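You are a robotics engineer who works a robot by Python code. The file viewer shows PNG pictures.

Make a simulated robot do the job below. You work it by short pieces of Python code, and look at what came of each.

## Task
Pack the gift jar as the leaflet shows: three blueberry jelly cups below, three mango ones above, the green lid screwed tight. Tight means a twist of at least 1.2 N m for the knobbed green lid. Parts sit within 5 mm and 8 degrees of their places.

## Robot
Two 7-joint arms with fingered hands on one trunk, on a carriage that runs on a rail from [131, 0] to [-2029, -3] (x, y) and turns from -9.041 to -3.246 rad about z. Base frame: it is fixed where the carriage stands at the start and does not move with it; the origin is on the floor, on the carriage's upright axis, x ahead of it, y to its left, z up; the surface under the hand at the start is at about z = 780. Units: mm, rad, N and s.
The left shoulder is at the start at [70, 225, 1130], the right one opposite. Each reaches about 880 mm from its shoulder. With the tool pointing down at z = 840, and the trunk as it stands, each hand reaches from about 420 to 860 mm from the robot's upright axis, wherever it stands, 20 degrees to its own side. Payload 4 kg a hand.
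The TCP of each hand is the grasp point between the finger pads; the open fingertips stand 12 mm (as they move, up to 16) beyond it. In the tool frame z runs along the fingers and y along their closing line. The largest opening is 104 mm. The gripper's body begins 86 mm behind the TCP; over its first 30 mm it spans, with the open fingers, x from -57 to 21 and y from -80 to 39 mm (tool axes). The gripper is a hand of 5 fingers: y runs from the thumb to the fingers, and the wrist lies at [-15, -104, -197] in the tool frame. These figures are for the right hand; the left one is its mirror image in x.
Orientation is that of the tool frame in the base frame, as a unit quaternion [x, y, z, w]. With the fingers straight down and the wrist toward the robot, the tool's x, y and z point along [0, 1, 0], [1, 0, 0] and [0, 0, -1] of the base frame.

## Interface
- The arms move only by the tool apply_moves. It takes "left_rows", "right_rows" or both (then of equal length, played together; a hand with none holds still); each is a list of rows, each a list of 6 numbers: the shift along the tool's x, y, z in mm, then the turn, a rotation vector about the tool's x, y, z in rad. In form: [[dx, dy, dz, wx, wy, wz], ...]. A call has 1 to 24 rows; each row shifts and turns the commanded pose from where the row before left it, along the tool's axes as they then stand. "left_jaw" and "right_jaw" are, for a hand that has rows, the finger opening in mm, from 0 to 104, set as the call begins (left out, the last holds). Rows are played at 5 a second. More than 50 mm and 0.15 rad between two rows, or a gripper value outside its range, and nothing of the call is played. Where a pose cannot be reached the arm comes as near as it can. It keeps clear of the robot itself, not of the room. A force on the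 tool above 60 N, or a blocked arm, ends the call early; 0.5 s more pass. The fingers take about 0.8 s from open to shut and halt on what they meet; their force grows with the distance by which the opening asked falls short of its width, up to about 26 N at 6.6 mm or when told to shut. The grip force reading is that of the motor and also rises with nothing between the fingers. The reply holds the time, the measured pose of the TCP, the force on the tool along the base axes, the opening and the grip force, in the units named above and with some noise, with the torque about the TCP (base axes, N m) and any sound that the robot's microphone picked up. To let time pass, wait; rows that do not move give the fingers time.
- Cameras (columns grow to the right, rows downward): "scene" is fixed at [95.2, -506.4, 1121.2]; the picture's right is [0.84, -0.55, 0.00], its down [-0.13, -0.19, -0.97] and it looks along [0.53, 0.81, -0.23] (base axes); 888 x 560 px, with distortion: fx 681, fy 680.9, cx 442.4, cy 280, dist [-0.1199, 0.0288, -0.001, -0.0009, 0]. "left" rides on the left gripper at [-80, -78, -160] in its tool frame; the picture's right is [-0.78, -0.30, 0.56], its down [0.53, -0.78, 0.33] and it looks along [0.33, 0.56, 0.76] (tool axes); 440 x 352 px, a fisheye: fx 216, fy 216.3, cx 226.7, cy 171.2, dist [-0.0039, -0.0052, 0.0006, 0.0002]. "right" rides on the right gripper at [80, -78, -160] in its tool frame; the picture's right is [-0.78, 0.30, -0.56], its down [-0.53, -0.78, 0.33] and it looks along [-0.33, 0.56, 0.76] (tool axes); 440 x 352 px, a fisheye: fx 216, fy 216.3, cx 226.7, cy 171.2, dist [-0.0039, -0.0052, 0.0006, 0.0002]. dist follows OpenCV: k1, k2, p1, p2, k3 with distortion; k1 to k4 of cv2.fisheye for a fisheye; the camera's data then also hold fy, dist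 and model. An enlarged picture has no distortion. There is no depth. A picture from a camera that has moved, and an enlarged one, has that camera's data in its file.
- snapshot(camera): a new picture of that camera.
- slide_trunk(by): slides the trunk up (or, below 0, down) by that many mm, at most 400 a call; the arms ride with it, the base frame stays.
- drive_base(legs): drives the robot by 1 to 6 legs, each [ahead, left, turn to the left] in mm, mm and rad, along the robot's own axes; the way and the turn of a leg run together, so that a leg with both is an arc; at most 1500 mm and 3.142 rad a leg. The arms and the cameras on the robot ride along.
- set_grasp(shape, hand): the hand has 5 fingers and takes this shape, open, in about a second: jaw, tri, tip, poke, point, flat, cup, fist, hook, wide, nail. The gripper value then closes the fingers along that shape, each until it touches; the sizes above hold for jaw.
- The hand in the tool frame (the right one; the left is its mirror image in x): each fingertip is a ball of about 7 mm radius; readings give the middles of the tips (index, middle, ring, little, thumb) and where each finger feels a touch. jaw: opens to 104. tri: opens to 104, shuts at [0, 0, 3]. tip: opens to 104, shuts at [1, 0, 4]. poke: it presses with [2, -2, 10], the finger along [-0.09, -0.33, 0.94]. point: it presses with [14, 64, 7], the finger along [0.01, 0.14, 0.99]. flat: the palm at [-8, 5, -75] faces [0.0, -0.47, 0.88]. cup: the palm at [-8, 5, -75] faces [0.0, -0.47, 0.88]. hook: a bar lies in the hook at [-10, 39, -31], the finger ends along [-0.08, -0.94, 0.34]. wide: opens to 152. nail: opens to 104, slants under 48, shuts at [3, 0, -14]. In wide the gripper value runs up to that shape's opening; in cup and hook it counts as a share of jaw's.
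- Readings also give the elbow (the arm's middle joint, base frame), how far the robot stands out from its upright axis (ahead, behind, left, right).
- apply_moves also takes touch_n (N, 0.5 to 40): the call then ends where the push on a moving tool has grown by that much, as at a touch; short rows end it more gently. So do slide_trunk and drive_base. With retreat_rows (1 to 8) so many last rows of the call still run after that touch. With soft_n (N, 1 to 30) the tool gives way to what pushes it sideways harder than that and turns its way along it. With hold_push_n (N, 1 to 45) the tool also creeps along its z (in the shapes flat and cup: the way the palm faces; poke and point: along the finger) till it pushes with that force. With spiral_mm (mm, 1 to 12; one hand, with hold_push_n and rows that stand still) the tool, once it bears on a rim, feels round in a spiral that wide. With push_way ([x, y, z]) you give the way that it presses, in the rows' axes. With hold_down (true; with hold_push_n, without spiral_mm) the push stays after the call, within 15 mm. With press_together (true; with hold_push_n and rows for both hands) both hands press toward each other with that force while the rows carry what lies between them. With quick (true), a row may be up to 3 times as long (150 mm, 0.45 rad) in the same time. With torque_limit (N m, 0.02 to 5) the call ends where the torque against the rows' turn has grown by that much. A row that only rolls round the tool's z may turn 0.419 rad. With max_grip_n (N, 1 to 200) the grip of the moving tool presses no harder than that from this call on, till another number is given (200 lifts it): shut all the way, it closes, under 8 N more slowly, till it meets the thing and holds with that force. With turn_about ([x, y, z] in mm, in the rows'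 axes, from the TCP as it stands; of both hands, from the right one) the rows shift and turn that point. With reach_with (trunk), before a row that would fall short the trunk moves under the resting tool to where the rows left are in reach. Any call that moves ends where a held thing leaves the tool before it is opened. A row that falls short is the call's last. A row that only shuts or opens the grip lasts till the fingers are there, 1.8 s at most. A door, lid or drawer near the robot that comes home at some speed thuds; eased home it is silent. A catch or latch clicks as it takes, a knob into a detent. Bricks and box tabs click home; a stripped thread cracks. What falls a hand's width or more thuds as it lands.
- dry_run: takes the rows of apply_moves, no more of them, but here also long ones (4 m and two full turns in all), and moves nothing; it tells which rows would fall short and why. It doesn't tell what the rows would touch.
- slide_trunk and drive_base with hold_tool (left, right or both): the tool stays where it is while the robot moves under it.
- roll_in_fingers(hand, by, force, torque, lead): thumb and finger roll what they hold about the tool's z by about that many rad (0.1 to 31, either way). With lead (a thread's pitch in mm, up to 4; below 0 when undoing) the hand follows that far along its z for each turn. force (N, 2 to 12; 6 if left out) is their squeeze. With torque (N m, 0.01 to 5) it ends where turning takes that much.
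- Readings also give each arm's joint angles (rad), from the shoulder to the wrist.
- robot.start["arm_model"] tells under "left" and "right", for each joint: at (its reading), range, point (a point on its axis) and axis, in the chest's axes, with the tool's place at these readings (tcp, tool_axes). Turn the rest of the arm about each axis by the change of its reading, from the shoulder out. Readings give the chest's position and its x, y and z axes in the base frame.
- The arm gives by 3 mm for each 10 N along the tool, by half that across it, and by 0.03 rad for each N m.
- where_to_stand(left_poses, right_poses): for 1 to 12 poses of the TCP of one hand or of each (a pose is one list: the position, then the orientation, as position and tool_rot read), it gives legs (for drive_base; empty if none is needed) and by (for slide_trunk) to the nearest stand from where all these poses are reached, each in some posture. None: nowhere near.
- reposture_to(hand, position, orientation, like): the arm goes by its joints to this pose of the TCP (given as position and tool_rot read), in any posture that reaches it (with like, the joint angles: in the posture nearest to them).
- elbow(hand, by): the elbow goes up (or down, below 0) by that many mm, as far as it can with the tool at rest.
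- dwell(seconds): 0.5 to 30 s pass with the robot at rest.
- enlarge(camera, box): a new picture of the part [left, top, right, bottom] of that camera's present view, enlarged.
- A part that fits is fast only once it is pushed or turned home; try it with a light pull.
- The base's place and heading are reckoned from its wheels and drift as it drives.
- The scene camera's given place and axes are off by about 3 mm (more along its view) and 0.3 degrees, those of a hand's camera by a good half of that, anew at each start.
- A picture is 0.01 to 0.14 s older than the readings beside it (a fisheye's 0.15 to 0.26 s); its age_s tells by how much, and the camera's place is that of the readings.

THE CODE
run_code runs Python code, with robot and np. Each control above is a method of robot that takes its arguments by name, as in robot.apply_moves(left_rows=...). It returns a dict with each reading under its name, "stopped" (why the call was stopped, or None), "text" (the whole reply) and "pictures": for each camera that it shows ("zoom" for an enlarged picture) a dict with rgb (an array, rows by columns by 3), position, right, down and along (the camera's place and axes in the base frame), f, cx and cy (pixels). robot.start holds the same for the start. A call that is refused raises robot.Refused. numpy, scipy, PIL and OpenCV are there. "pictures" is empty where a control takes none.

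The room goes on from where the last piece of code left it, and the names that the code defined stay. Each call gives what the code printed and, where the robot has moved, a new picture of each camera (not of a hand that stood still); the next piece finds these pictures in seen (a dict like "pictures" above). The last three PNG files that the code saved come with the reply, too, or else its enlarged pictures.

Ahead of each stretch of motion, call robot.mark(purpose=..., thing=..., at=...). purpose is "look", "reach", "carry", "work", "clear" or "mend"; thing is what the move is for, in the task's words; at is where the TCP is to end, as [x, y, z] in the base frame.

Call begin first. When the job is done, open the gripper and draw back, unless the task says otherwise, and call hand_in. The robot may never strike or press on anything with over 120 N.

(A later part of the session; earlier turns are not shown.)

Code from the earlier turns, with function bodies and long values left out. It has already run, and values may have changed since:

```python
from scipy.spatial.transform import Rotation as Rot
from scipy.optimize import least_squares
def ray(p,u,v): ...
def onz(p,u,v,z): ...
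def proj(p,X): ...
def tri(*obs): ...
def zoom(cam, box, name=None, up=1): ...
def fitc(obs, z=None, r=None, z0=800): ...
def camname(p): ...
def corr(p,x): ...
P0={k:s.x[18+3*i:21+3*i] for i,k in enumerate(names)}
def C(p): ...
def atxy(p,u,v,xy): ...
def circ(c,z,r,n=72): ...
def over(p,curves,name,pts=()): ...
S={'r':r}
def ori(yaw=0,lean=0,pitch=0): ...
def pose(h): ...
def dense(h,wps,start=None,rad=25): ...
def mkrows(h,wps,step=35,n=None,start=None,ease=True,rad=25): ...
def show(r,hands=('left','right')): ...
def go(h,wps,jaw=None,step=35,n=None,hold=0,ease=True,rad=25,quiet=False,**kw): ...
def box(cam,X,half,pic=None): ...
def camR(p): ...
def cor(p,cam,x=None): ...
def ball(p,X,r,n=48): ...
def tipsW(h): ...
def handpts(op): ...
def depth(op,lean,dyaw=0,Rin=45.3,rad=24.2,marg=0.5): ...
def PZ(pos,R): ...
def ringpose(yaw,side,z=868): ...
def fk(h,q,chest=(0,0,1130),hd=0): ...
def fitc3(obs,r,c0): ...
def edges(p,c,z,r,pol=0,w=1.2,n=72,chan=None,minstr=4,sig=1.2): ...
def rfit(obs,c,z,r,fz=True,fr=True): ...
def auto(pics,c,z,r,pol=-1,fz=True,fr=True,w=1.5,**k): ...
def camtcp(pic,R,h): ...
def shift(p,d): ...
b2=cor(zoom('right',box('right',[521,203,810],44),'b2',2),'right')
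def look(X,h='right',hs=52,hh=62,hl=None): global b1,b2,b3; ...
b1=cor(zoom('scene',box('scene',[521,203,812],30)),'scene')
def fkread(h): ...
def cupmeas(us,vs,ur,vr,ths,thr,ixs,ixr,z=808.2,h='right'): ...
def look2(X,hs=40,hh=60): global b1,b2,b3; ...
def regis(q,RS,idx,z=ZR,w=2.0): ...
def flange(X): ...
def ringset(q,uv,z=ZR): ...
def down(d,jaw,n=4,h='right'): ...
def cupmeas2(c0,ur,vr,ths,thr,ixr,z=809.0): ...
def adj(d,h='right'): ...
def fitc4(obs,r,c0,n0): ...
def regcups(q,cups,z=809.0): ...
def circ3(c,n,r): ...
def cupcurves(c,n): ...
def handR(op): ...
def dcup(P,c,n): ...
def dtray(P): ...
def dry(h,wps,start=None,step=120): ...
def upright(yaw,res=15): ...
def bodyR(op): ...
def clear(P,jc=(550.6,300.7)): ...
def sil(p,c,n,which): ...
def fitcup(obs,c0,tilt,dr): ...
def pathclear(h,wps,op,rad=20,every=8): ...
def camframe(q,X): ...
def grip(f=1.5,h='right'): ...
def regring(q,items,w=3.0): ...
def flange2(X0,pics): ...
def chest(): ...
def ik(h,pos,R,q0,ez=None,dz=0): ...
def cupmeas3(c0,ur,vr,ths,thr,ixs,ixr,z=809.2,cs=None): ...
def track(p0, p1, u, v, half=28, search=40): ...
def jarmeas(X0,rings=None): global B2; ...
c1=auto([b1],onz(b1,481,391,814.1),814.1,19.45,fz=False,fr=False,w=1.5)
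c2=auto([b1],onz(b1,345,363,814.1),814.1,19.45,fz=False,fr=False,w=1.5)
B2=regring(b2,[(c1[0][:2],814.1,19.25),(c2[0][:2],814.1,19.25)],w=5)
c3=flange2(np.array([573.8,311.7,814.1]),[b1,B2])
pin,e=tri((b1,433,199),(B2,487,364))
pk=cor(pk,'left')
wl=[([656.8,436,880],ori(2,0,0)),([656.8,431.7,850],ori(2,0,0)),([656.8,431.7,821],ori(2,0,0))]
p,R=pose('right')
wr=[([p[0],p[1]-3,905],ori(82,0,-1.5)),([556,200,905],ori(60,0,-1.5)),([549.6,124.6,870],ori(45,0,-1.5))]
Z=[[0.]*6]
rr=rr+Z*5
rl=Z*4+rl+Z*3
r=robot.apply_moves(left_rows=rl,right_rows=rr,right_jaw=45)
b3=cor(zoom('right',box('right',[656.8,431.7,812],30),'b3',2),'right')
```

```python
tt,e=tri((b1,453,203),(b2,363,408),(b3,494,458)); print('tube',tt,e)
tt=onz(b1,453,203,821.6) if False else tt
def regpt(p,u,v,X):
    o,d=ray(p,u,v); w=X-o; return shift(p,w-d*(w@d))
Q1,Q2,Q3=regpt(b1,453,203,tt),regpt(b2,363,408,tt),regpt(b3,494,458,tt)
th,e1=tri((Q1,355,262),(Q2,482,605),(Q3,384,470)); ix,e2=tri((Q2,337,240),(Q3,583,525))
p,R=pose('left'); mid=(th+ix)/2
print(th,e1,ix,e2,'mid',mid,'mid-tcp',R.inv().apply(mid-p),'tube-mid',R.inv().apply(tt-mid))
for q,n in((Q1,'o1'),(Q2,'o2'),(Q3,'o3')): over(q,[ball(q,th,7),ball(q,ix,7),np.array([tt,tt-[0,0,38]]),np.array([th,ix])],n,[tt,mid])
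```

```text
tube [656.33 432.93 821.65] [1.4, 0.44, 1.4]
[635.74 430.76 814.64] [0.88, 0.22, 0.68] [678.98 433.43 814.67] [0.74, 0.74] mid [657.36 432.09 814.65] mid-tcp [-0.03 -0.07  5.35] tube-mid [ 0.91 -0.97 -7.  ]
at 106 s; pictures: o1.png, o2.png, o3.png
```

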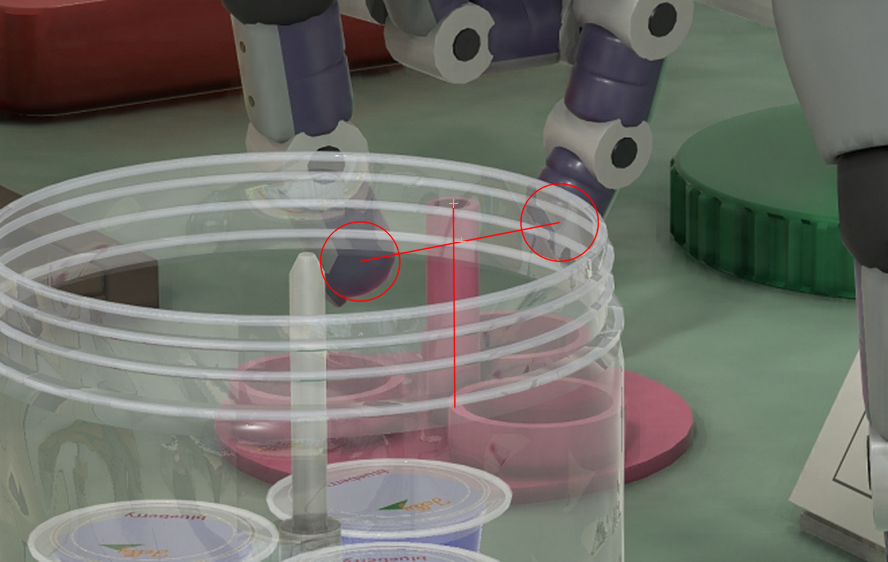

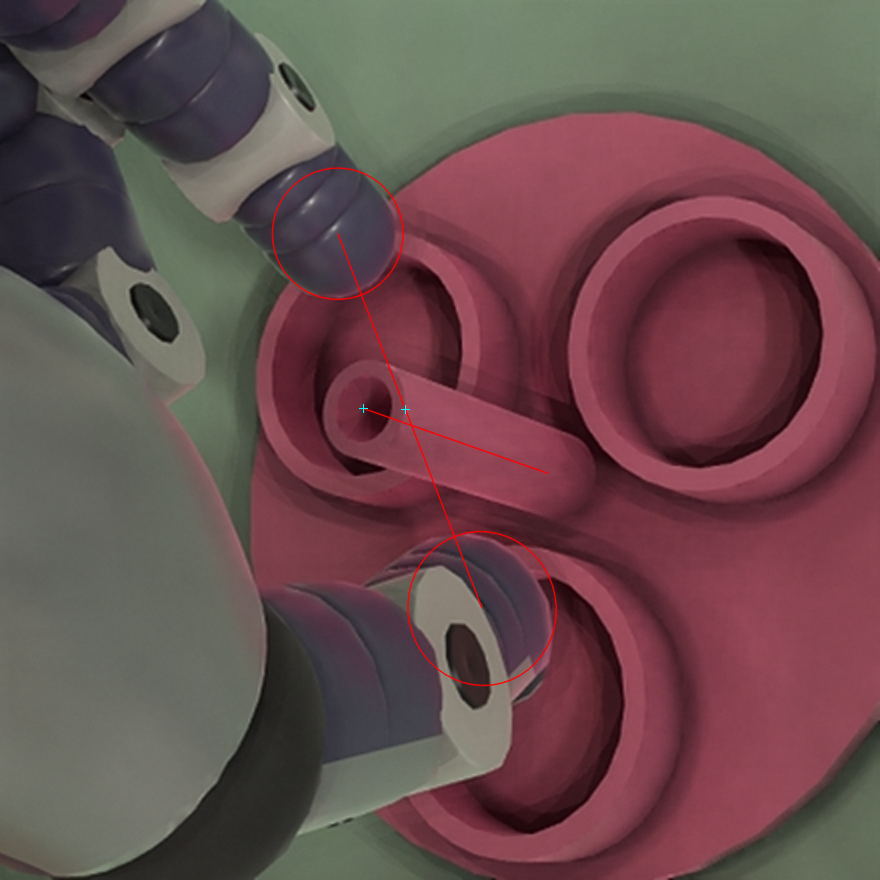

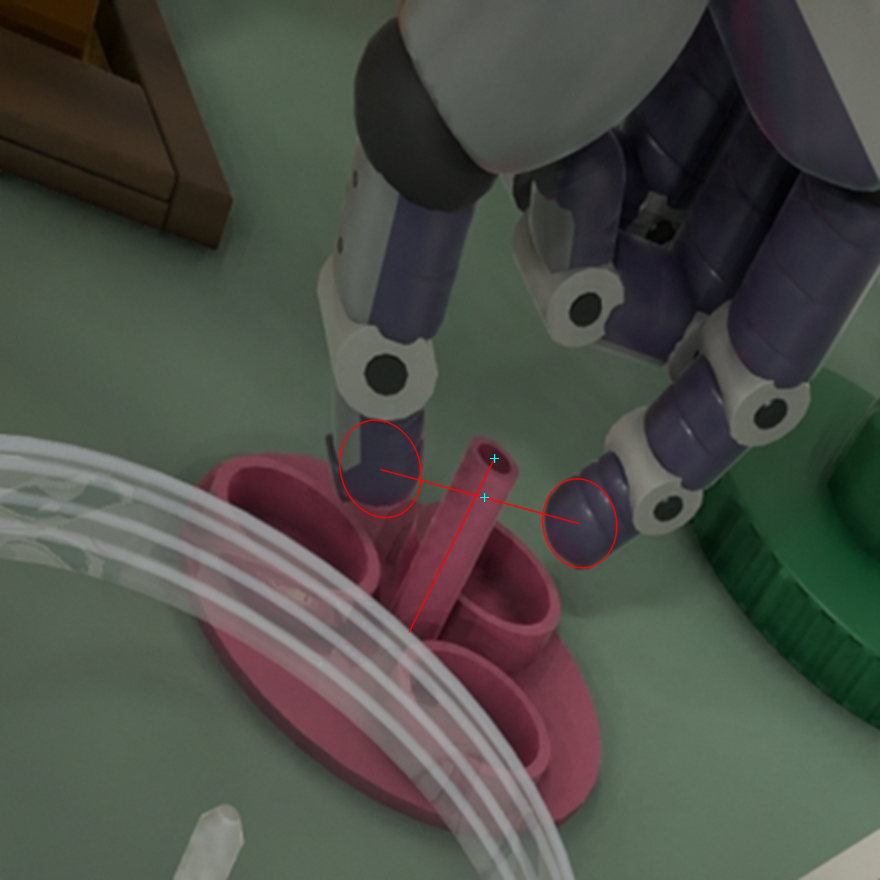

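```python
r=adj([1.0,-0.9,0.8],'left')
r=grip(4,'left')
look([656.8,431.7,812],h='left',hs=30,hh=45)
b3=cor(zoom('right',box('right',[656.8,431.7,812],30),'b3',2),'right')
```

```text
t 106.8 stopped None
left [655.8, 432.1, 818.7] [0.694, 0.72, 0.003, 0.0] F [-0.2, 0.2, 0.0] M [0.0, -0.01, -0.03] gap 28.4 grip 0.0
   tips [0.3, 21.9, 4.2] [0.0, -21.5, 2.9] q [0.578, 0.674, -0.394, 1.66, 0.716, -1.302, 0.182] elbow [248.1, 475.2, 914.1]
   left_mean force [-0.12, 0.1, 0.36]
   right_mean force [-0.27, 0.11, -0.22]
   left joints allow a turn about the tool's z of [2.269, -3.142]
t 108.7 stopped None
left [655.8, 432.1, 818.8] [0.694, 0.72, 0.003, 0.0] F [-0.5, 0.7, 0.6] M [0.01, 0.0, -0.04] gap 0.4 grip 4.0
   tips [-1.9, 7.1, 4.7] [0.2, -13.1, 3.8] q [0.578, 0.674, -0.394, 1.66, 0.717, -1.302, 0.182] elbow [248.1, 475.2, 914.1]
   left_mean force [0.06, 0.04, 0.03]
   left_touch [[-1.3, 2.0, 4.3], None, None, None, [-0.2, -7.2, 3.1]]
   right_mean force [0.05, -0.04, -0.19]
   left joints allow a turn about the tool's z of [2.269, -3.142]
at 109 s; pictures: scene, left, b1.png, b2.png, b3.png
```

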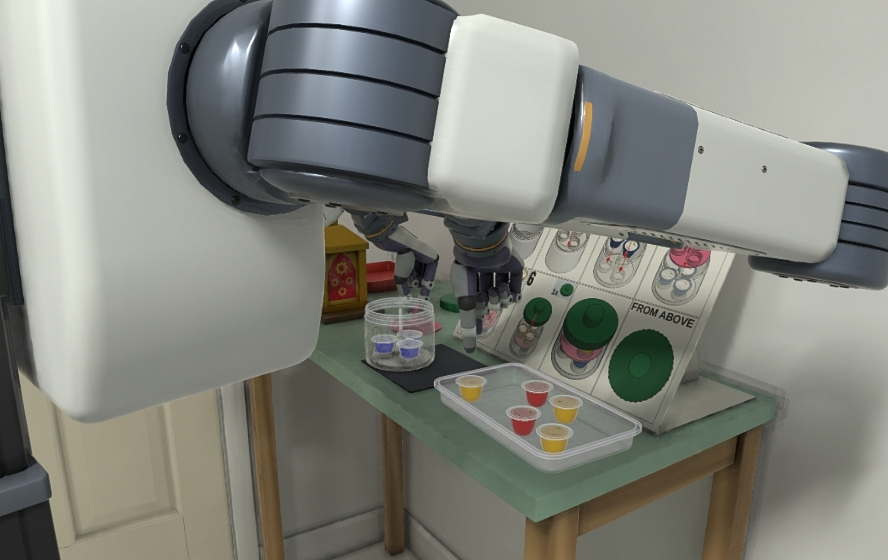

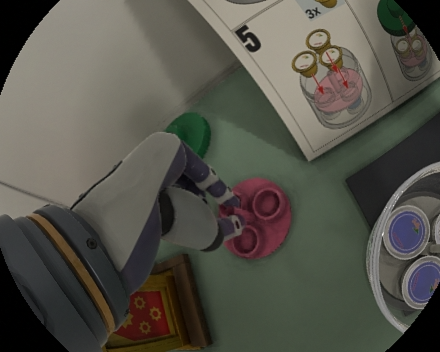

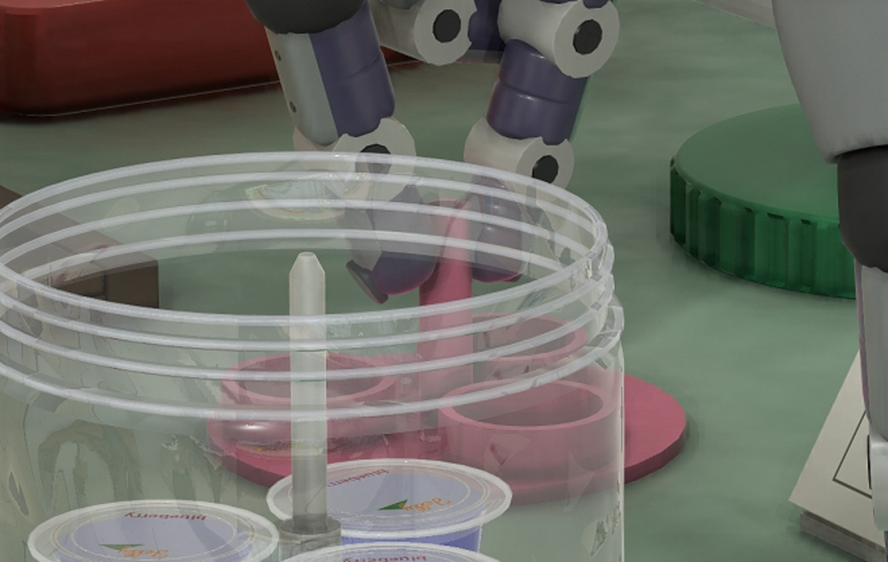

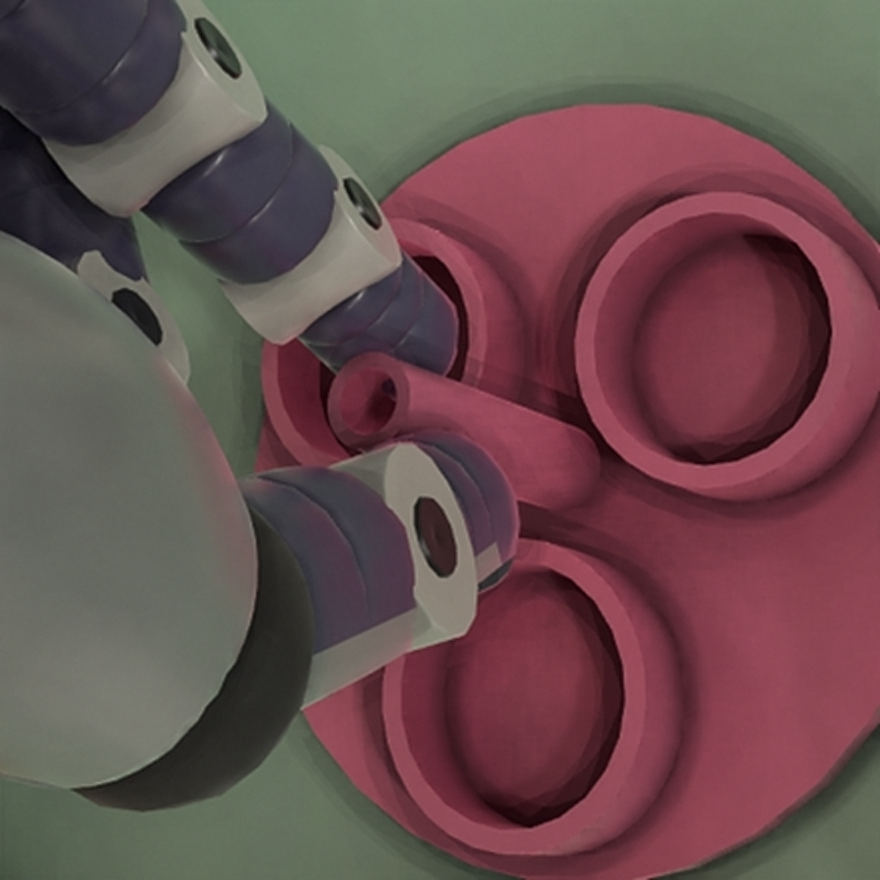

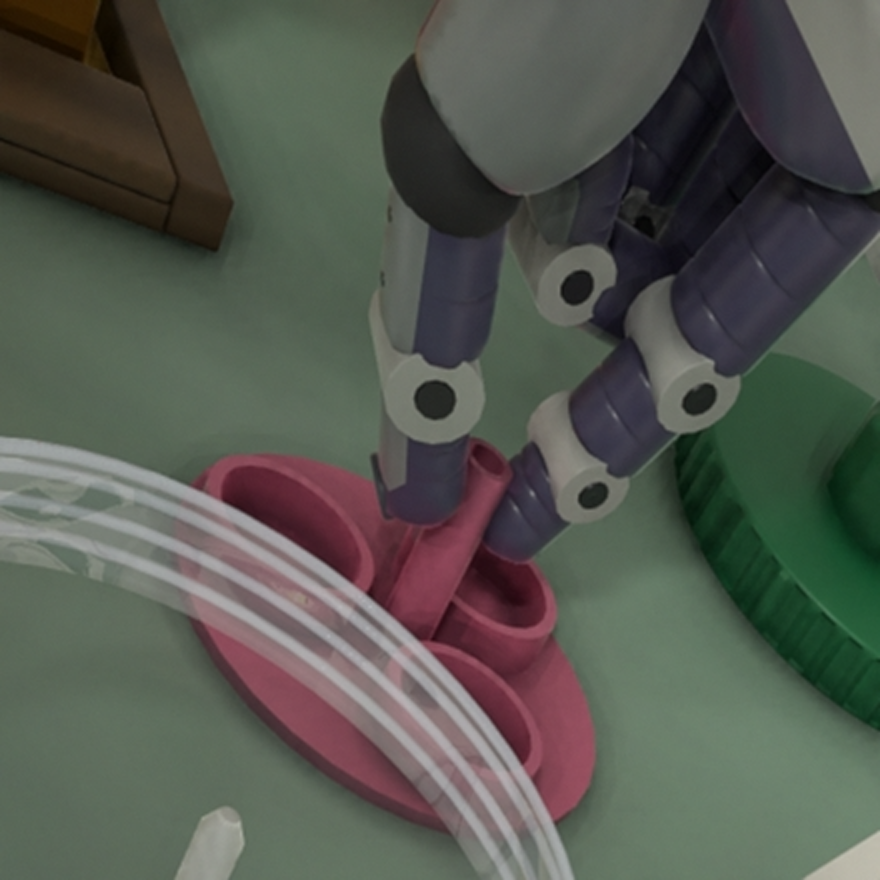

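```python
tt=onz(b2,369,400,821.6); print(tt)
rs=np.array([auto([b2],onz(b2,u,v,791.5),791.5,13.4,pol=1,fz=False,fr=True,w=1.5)[0] for u,v in [(712,338),(512,698)]]); print(rs)
for c in rs: d=c[:2]-tt[:2]; print(np.hypot(*d),np.degrees(np.arctan2(d[1],d[0])))
over(b2,[circ(c,c[2],c[3]) for c in rs],'o2',[tt])
p,R=pose('left')
wl=[([p[0],p[1],860],ori(2,0,0)),([630,400,915],ori(0,0,0)),([553,299.8,922],ori(-5,0,0)),([553,299.8,909],ori(-5,0,0))]
dry('left',wl)
```

```text
[655.76 431.59 821.6 ]
[[657.57 406.68 791.5   13.37]
 [633.23 441.69 791.5   13.33]]
24.976970104179397 -85.85491844479256
24.686564852776826 155.85917207941725
5 rows: every row is in reach
left
at 109 s; pictures: scene, o2.png
```

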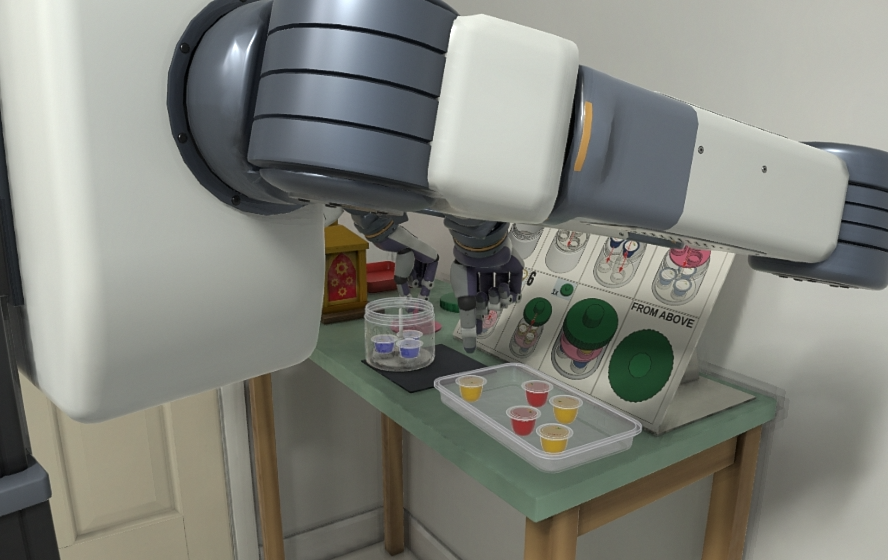

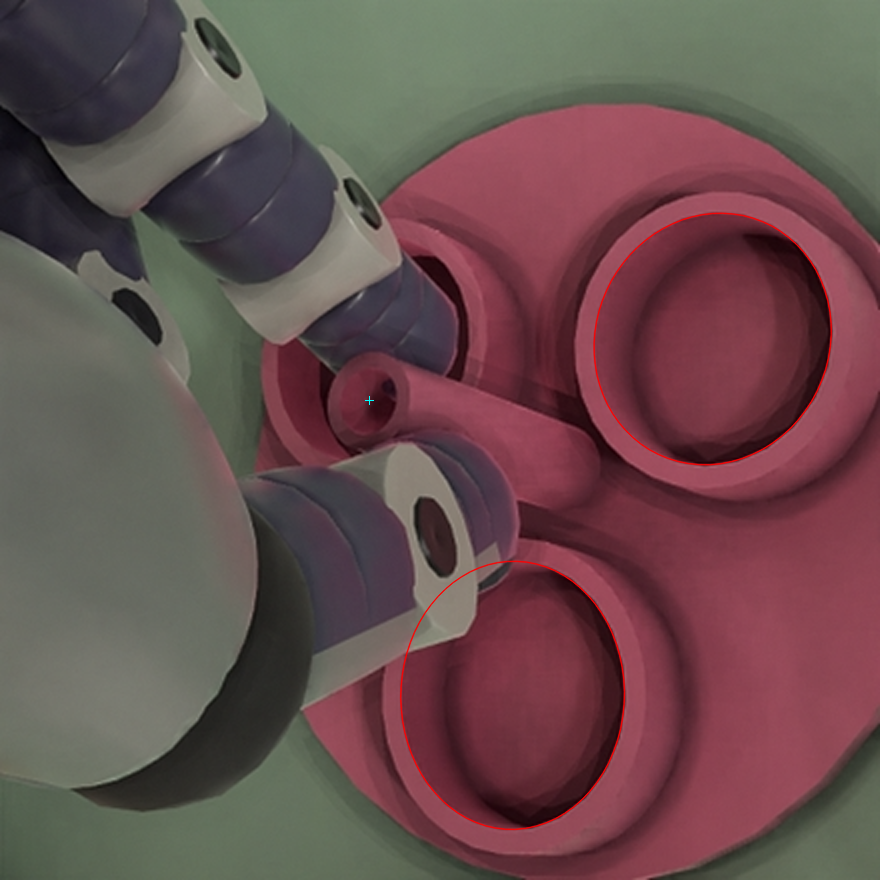

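```python
robot.mark(purpose='carry',thing='pink carrier',at=[553,299.8,857])
p,R=pose('left')
wl=[([p[0],p[1],862],ori(2,0,0)),([635,405,917],ori(0,0,0)),([553,299.8,922],ori(-4.7,0,0)),([553,299.8,910],ori(-4.7,0,0))]
rows=[[0,0,-3,0,0,0]]+mkrows('left',wl,step=24,start=(p+R.apply([0,0,-3]),R),rad=15)+[[0.]*6]*3
r=robot.apply_moves(left_rows=rows); S['r']=r; show(r,('left',))
look([552,300,870],h='left',hs=52,hh=85)
b3=cor(zoom('right',box('right',[552,300,860],55),'b3',2),'right')
```

```text
t 112.0 stopped None
left [553.0, 300.6, 912.1] [0.735, 0.678, -0.003, 0.002] F [-0.3, 0.5, -0.3] M [-0.03, 0.0, 0.0] gap 0.3 grip 3.4
   tips [-1.9, 7.1, 4.7] [0.2, -13.1, 3.8] q [0.576, 0.691, -0.412, 2.236, 0.773, -1.689, 0.487] elbow [243.7, 480.6, 917.8]
   left_mean force [0.03, -0.05, -0.64]
   left_touch [[-0.8, 1.8, 4.7], None, None, None, [-0.2, -7.2, 3.5]]
   right_mean force [0.22, 0.06, -0.02]
   left joints allow a turn about the tool's z of [3.665, -2.094]
at 112 s; pictures: scene, left, b1.png, b2.png, b3.png
```

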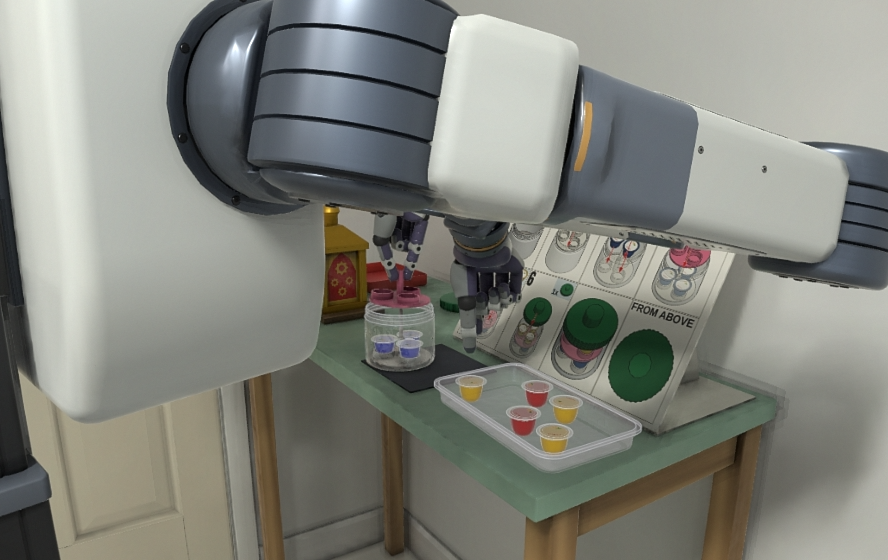

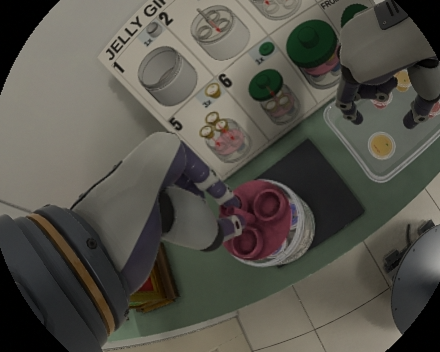

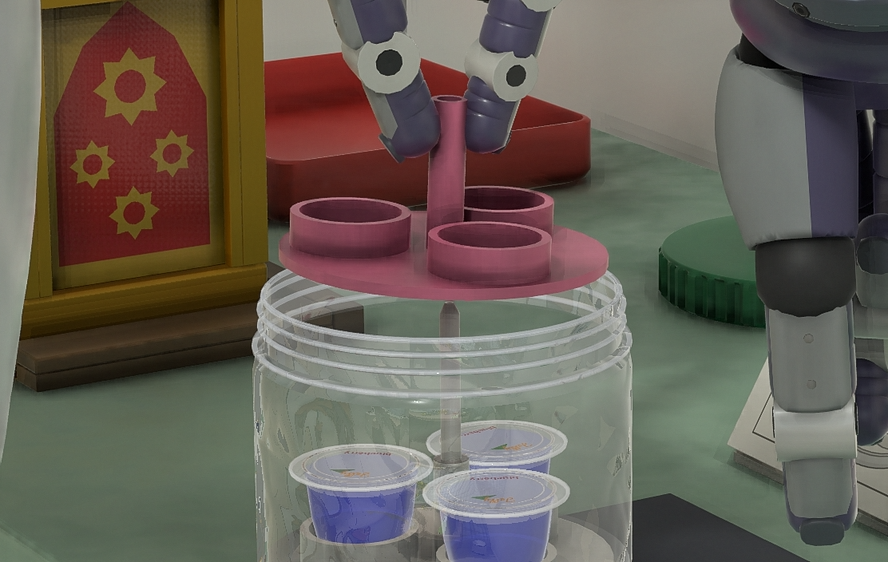

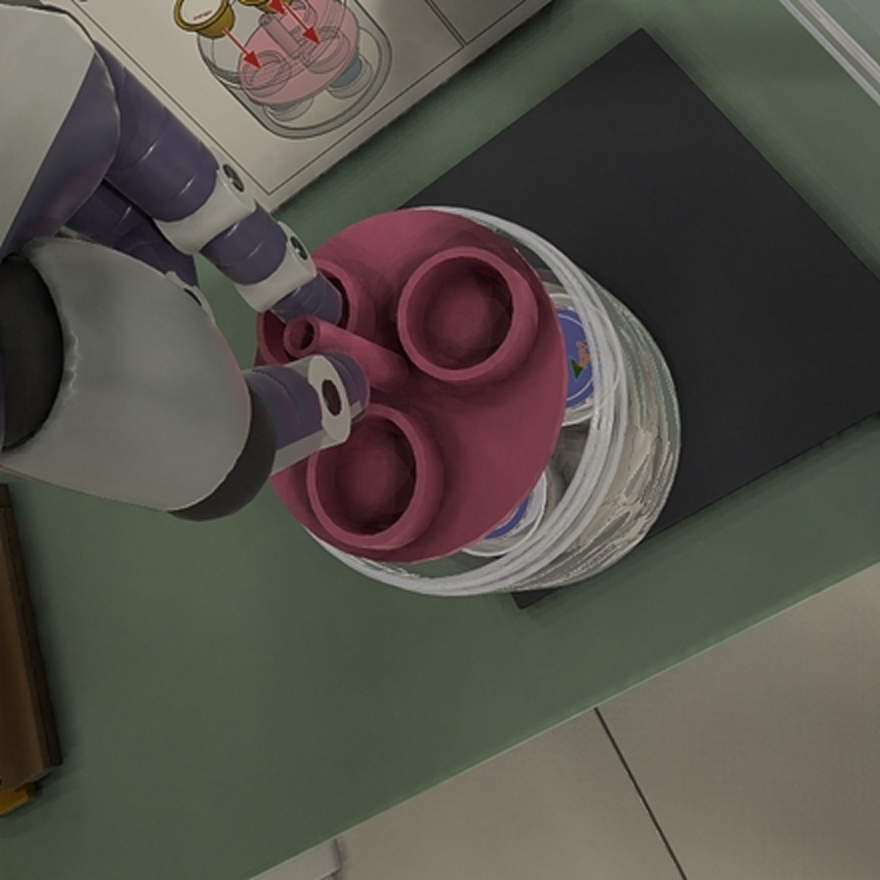

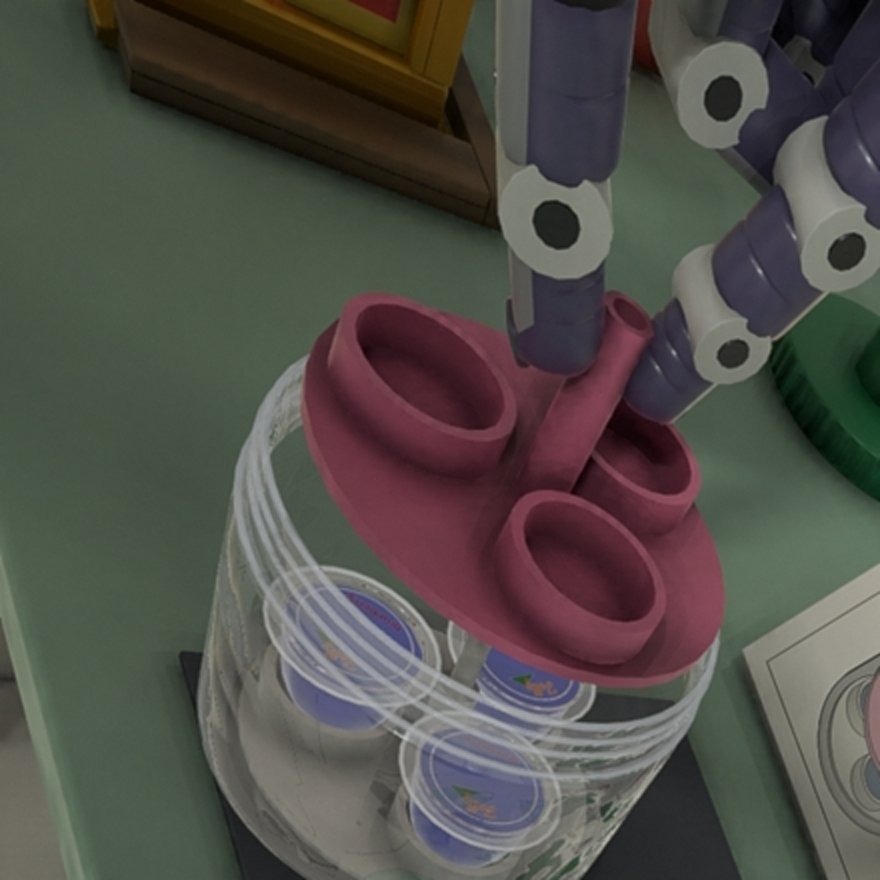

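```python
C1,C2,C3=np.array([551.45,275.52,814.1]),np.array([532.06,313.15,814.1]),np.array([573.27,311.98,814.1])
RIM=np.array([550.89,301.33,862.36]); PIN=np.array([552.0,299.8,859.7])
x1=auto([b3],onz(b3,480,780,814.1),814.1,19.3,fz=False,fr=False,w=1.5); x2=auto([b3],onz(b3,352,645,814.1),814.1,19.3,fz=False,fr=False,w=1.5); print(x1,x2)
B3=shift(b3,((C1-x1[0][:3])+(C2-x2[0][:3]))/2)
xr=auto([b2],RIM,862.36,47.63,fz=False,fr=False,w=2.0); print('left rim',xr)
tt,e=tri((b1,450,99),(B3,629,316)); print('tube',tt,e, 'left ray',onz(b2,301,335,tt[2]))
B2=regpt(b2,301,335,tt)
rs=[]
for a,b,c in [((490,236),(587,557),(457,313)),((350,210),(430,366),(366,476)),((493,199),(632,455),None)]:
    X,e=tri((b1,*a),(B3,*b)); 
    f=auto([b1,B3]+([B2] if c else []),X,X[2],15.9,pol=0,fr=False,w=1.0); print(X,e,f); rs.append(f[0])
rs=np.array(rs)
for q,n in((b1,'o1'),(B2,'o2'),(B3,'o3')): over(q,[circ(c,c[2],15.9) for c in rs]+[circ(RIM,RIM[2],47.63),circ(C1,814.1,19.3),circ(C2,814.1,19.3)],n,[tt,PIN])
```

```text
(array([549.17, 275.78, 814.1 ,  19.3 ]), 0.07, 70) (array([529.15, 310.73, 814.1 ,  19.3 ]), 0.26, 33)
left rim (array([551.55, 301.21, 862.36,  47.63]), 0.23, 32)
tube [555.18 303.83 912.92] [0.24, 0.24] left ray [552.97 300.08 912.92]
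[552.42 279.9  881.62] [0.61, 0.61] (array([551.82, 278.95, 881.75,  15.9 ]), 0.14, 119)
[531.51 316.17 883.79] [0.41, 0.41] (array([531.53, 317.  , 883.26,  15.9 ]), 0.15, 130)
[570.92 308.33 883.05] [0.17, 0.17] (array([571.21, 309.39, 882.34,  15.9 ]), 0.15, 70)
at 112 s; pictures: o1.png, o2.png, o3.png
```

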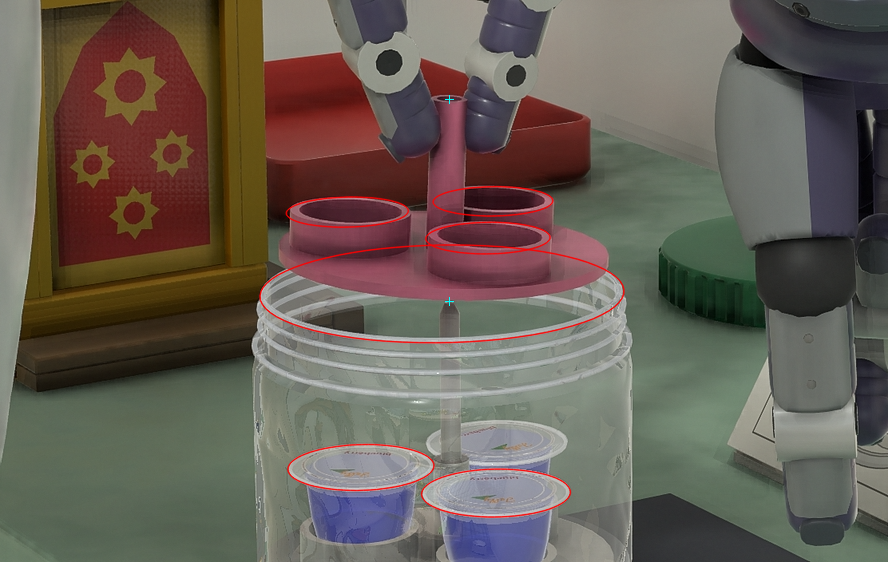

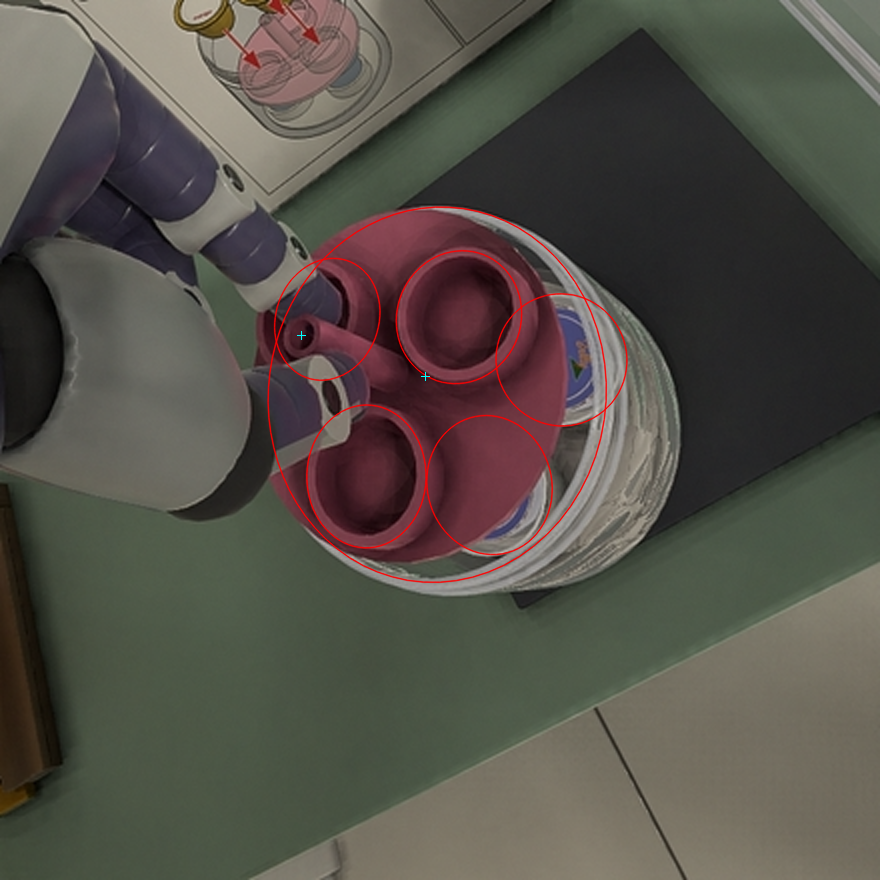

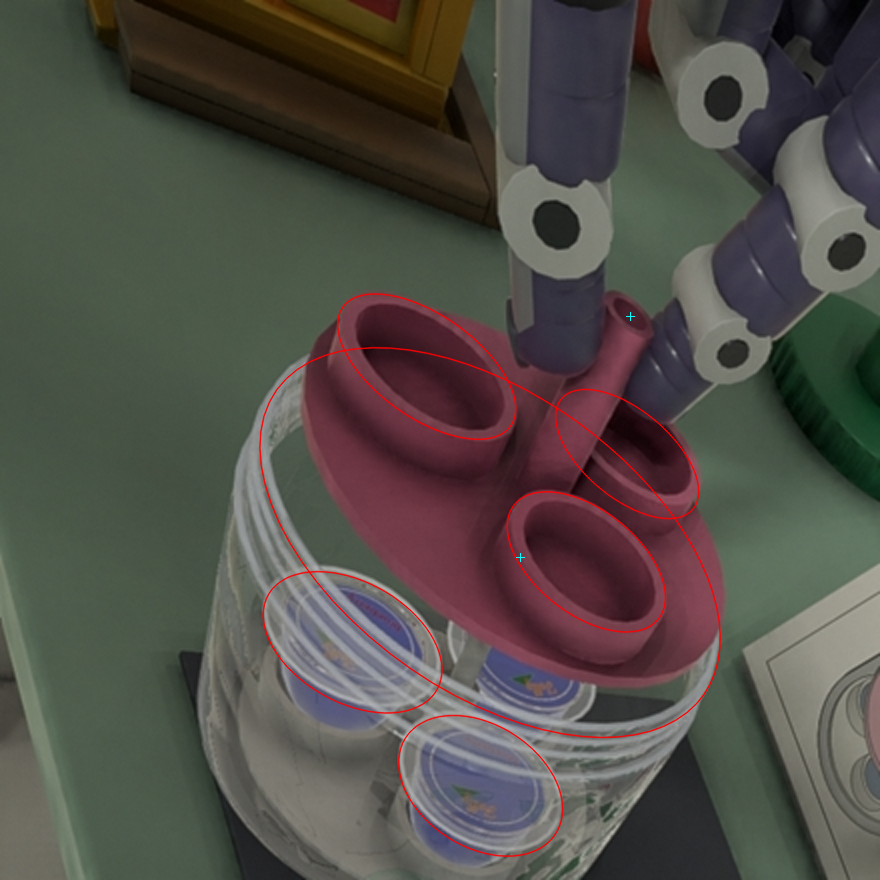

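```python
def pinkpts(x):
    Rm=Rot.from_rotvec(np.radians([x[3],x[4],0]))*Rot.from_euler('z',x[5],degrees=True)
    c=[x[:3]+Rm.apply([24.85*np.cos(a),24.85*np.sin(a),11.5]) for a in np.radians([0,240,120])]
    return np.array(c),x[:3]+Rm.apply([0,0,41.6]),Rm.apply([0,0,1.]),Rm
def pinkcirc(x):
    c,t,n,Rm=pinkpts(x); a=np.linspace(0,2*np.pi,73); U=Rm.apply(np.stack([np.cos(a),np.sin(a),0*a],1))
    return [ci+15.9*U for ci in c]+[ci+13.4*U for ci in c]+[t+4.8*U,x[:3]+43*U]
def cres(p,pts,c,n,r):
    out=[]
    for u,v in pts:
        o,d=ray(p,u,v);X=o+d*((c-o)@n)/(d@n); w=X-c; L=np.linalg.norm(w)
        t=np.cross(n,w/L); g=np.cross(d,t); g/=np.linalg.norm(g); out.append((L-r)*abs(g@w/L))
    return out
def pinkfit(x0,views,tops):
    x=np.array(x0,float)
    for w in (1.5,1.0,0.7):
        c,t,n,_=pinkpts(x)
        obs=[(p,i,edges(p,c[i],c[i][2],13.4,1,w,minstr=6)) for p,ids in views for i in ids]
        def res(x):
            c,t,n,_=pinkpts(x); o=[]
            for p,i,pts in obs: o+=cres(p,pts,c[i],n,13.4)
            for p,u,v in tops:
                oo,d=ray(p,u,v); wv=t-oo; o+=list(4*(wv-d*(wv@d)))
            return o
        s=least_squares(res,x,loss='soft_l1',f_scale=.2); x=s.x
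    return x,float(np.sqrt(np.mean(s.fun**2))),[len(o[2]) for o in obs]
B2=shift(b2,RIM[:2]-xr[0][:2])
print(tri((b1,450,99),(B2,301,335)),tri((b1,490,236),(B2,457,313)),tri((b1,350,210),(B2,366,476)))
x,e,n=pinkfit([550,299,872,0,1.5,-92],[(b1,[0,1,2]),(B2,[0,1])],[(b1,450,99),(B2,301,335)]); print(x,e,n,pinkpts(x)[1])
for q,nm in((b1,'o1'),(B2,'o2')): over(q,pinkcirc(x)+[circ(RIM,RIM[2],47.63),circ(C1,814.1,19.3),circ(C2,814.1,19.3)],nm,[PIN,x[:3]])
```

```text
(array([552.35, 299.55, 913.95]), [0.59, 0.59]) (array([549.4 , 274.66, 883.18]), [0.58, 0.58]) (array([528.65, 311.87, 884.98]), [0.93, 0.93])
[549.5  299.27 872.12  -0.01   2.88 -92.43] 0.3651330621333353 [55, 50, 44, 72, 59] [551.59 299.28 913.67]
at 112 s; pictures: o1.png, o2.png
```

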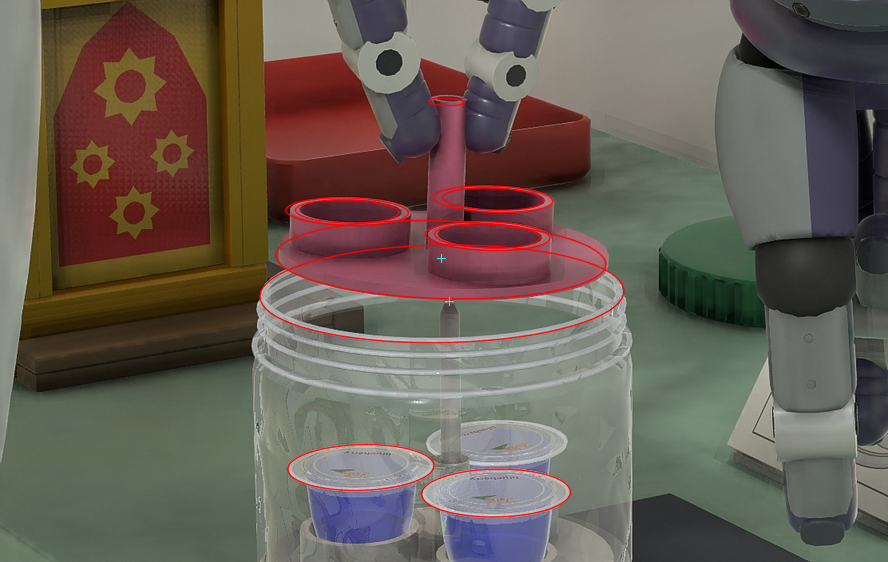

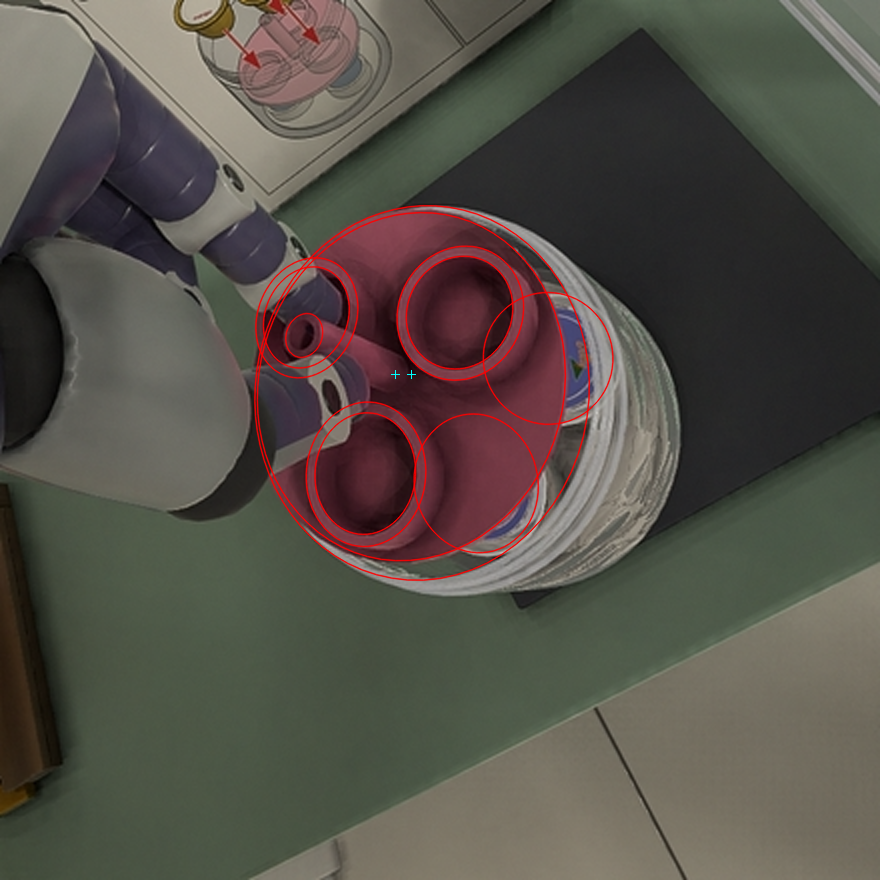

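```python
z2=cor(zoom('left',[245,178,325,270],'z2',2),'left')
print(P0)
for k,(u,v) in {'a':(642,29),'b':(519,608)}.items(): print(k,onz(b2,u,v,781.5))
over(z2,[circ(RIM,RIM[2],47.63),circ(RIM,RIM[2],45.3),circ(C1,814.1,19.3),circ(C2,814.1,19.3)],'o2')
```

```text
{'Y1': array([547.69, 121.59, 809.52]), 'B2': array([607.71, 117.89, 809.27]), 'R1': array([604.2 ,  64.19, 809.38]), 'Y2': array([600.61,  10.5 , 809.5 ]), 'B3': array([597.65, -43.48, 809.73]), 'R2': array([541.1 ,  14.04, 810.02]), 'Y3': array([537.62, -39.85, 810.04]), 'B1': array([521.45, 202.93, 808.57]), 'm1': array([502.52, 329.13, 781.92]), 'm2': array([502.74, 190.03, 781.09]), 'm3': array([641.68, 329.81, 781.22]), 'm4': array([641.95, 190.45, 781.56]), 'lc': array([676.33, 351.91, 784.53]), 'pin': array([528.74, 440.22, 852.88]), 'sh': array([529.31, 440.85, 809.29]), 'pk': array([657.01, 431.77, 821.59])}
a [641.32 190.25 781.5 ]
b [501.93 329.61 781.5 ]
at 112 s; pictures: z2.png, o2.png
```

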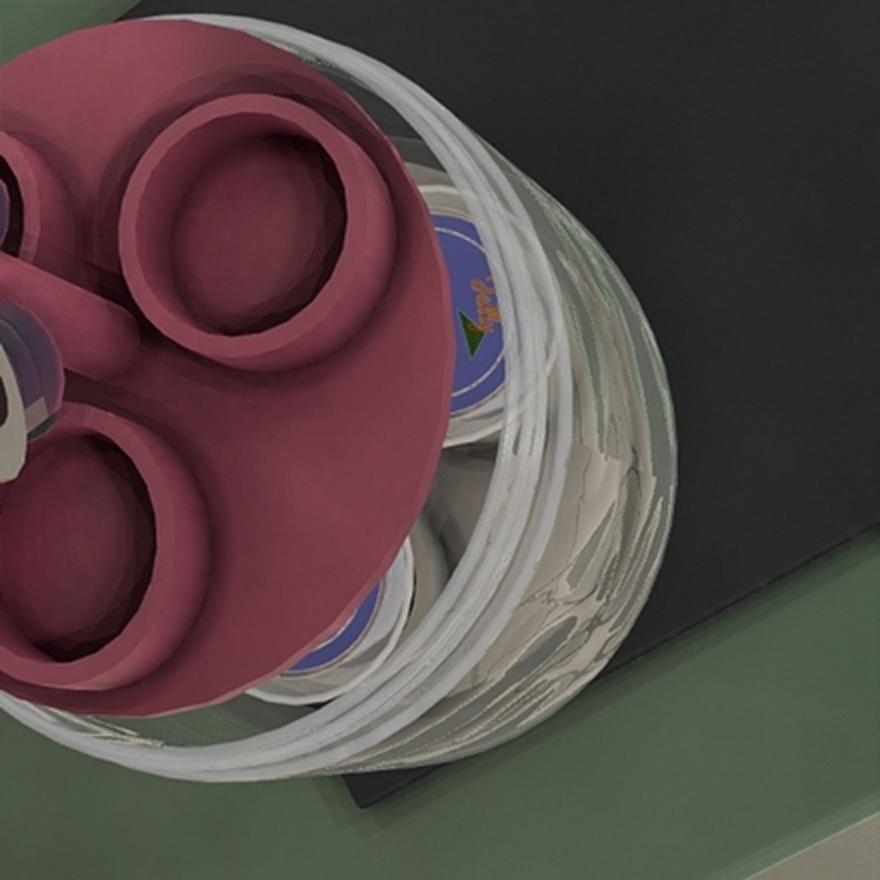

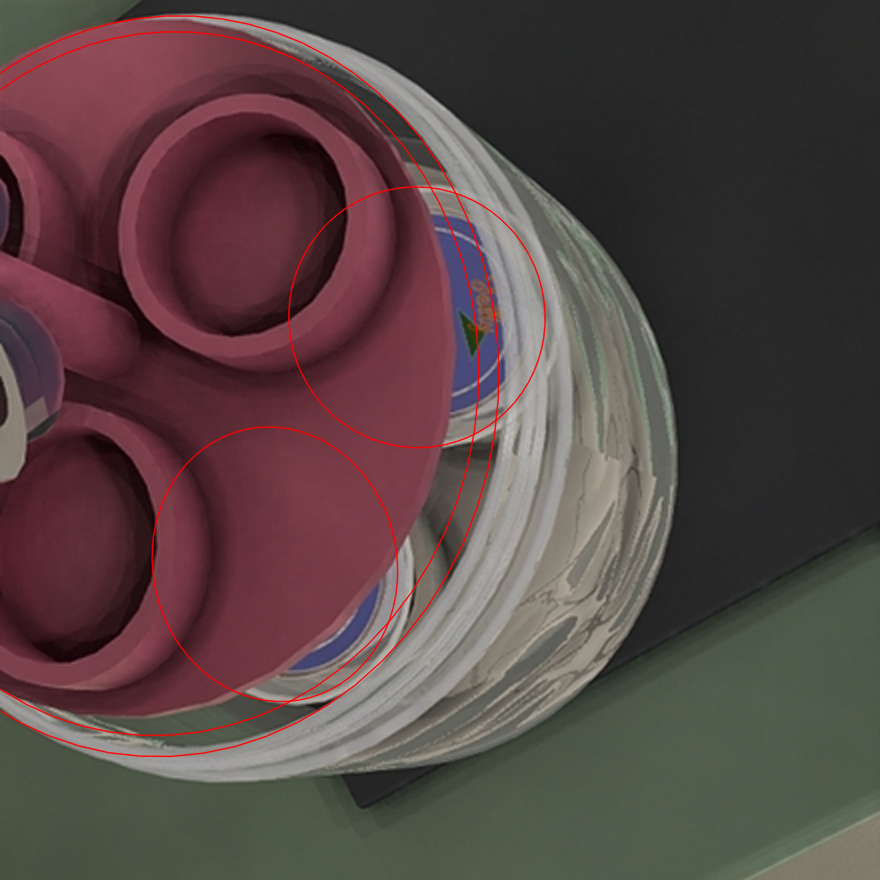

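```python
up=np.array([0,0,1.])
rimp=[(505,370),(495,470),(455,570),(390,660),(310,715),(200,748),(470,205),(420,130),(350,72)]
c2p=[(414,570),(400,630),(350,692),(300,704),(260,697)]; c1p=[(440,184),(450,446),(490,438)]
def rres(d):
    q=shift(z2,d); qq=shift(b2,d)
    o=cres(q,rimp,RIM,up,45.3)+cres(q,c2p,C2,up,19.3)+cres(q,c1p,C1,up,19.3)
    for (u,v),X in (((642,29),P0['m4']),((519,608),P0['m1'])):
        oo,dd=ray(qq,u,v); w=X-oo; o+=list(.5*(w-dd*(w@dd)))
    return o
s=least_squares(rres,[0,0,0]); print(s.x,np.round(s.fun,2))
B2=shift(b2,s.x)
x,e,n=pinkfit([550,300,872,0,2.5,-92],[(b1,[0,1,2]),(B2,[0,1])],[(b1,450,99),(B2,301,335)]); print(x,e,n,pinkpts(x)[1])
for q,nm in((b1,'o1'),(B2,'o2')): over(q,pinkcirc(x)+[circ(RIM,RIM[2],45.3),circ(C1,814.1,19.3),circ(C2,814.1,19.3)],nm,[PIN,x[:3]])
```

```text
[ 2.22  2.86 -2.41] [ 0.13  0.29  0.23  0.65  0.55  0.71  0.53  0.46  0.18 -0.37 -0.76 -0.22 -0.35 -0.4   0.05 -0.31  0.05 -0.13 -1.47  0.11 -0.61 -1.03 -0.43]
[551.54 301.56 871.35   0.01   3.09 -92.16] 0.22923006955015302 [60, 59, 43, 72, 60] [553.78 301.55 912.89]
at 112 s; pictures: o1.png, o2.png
```

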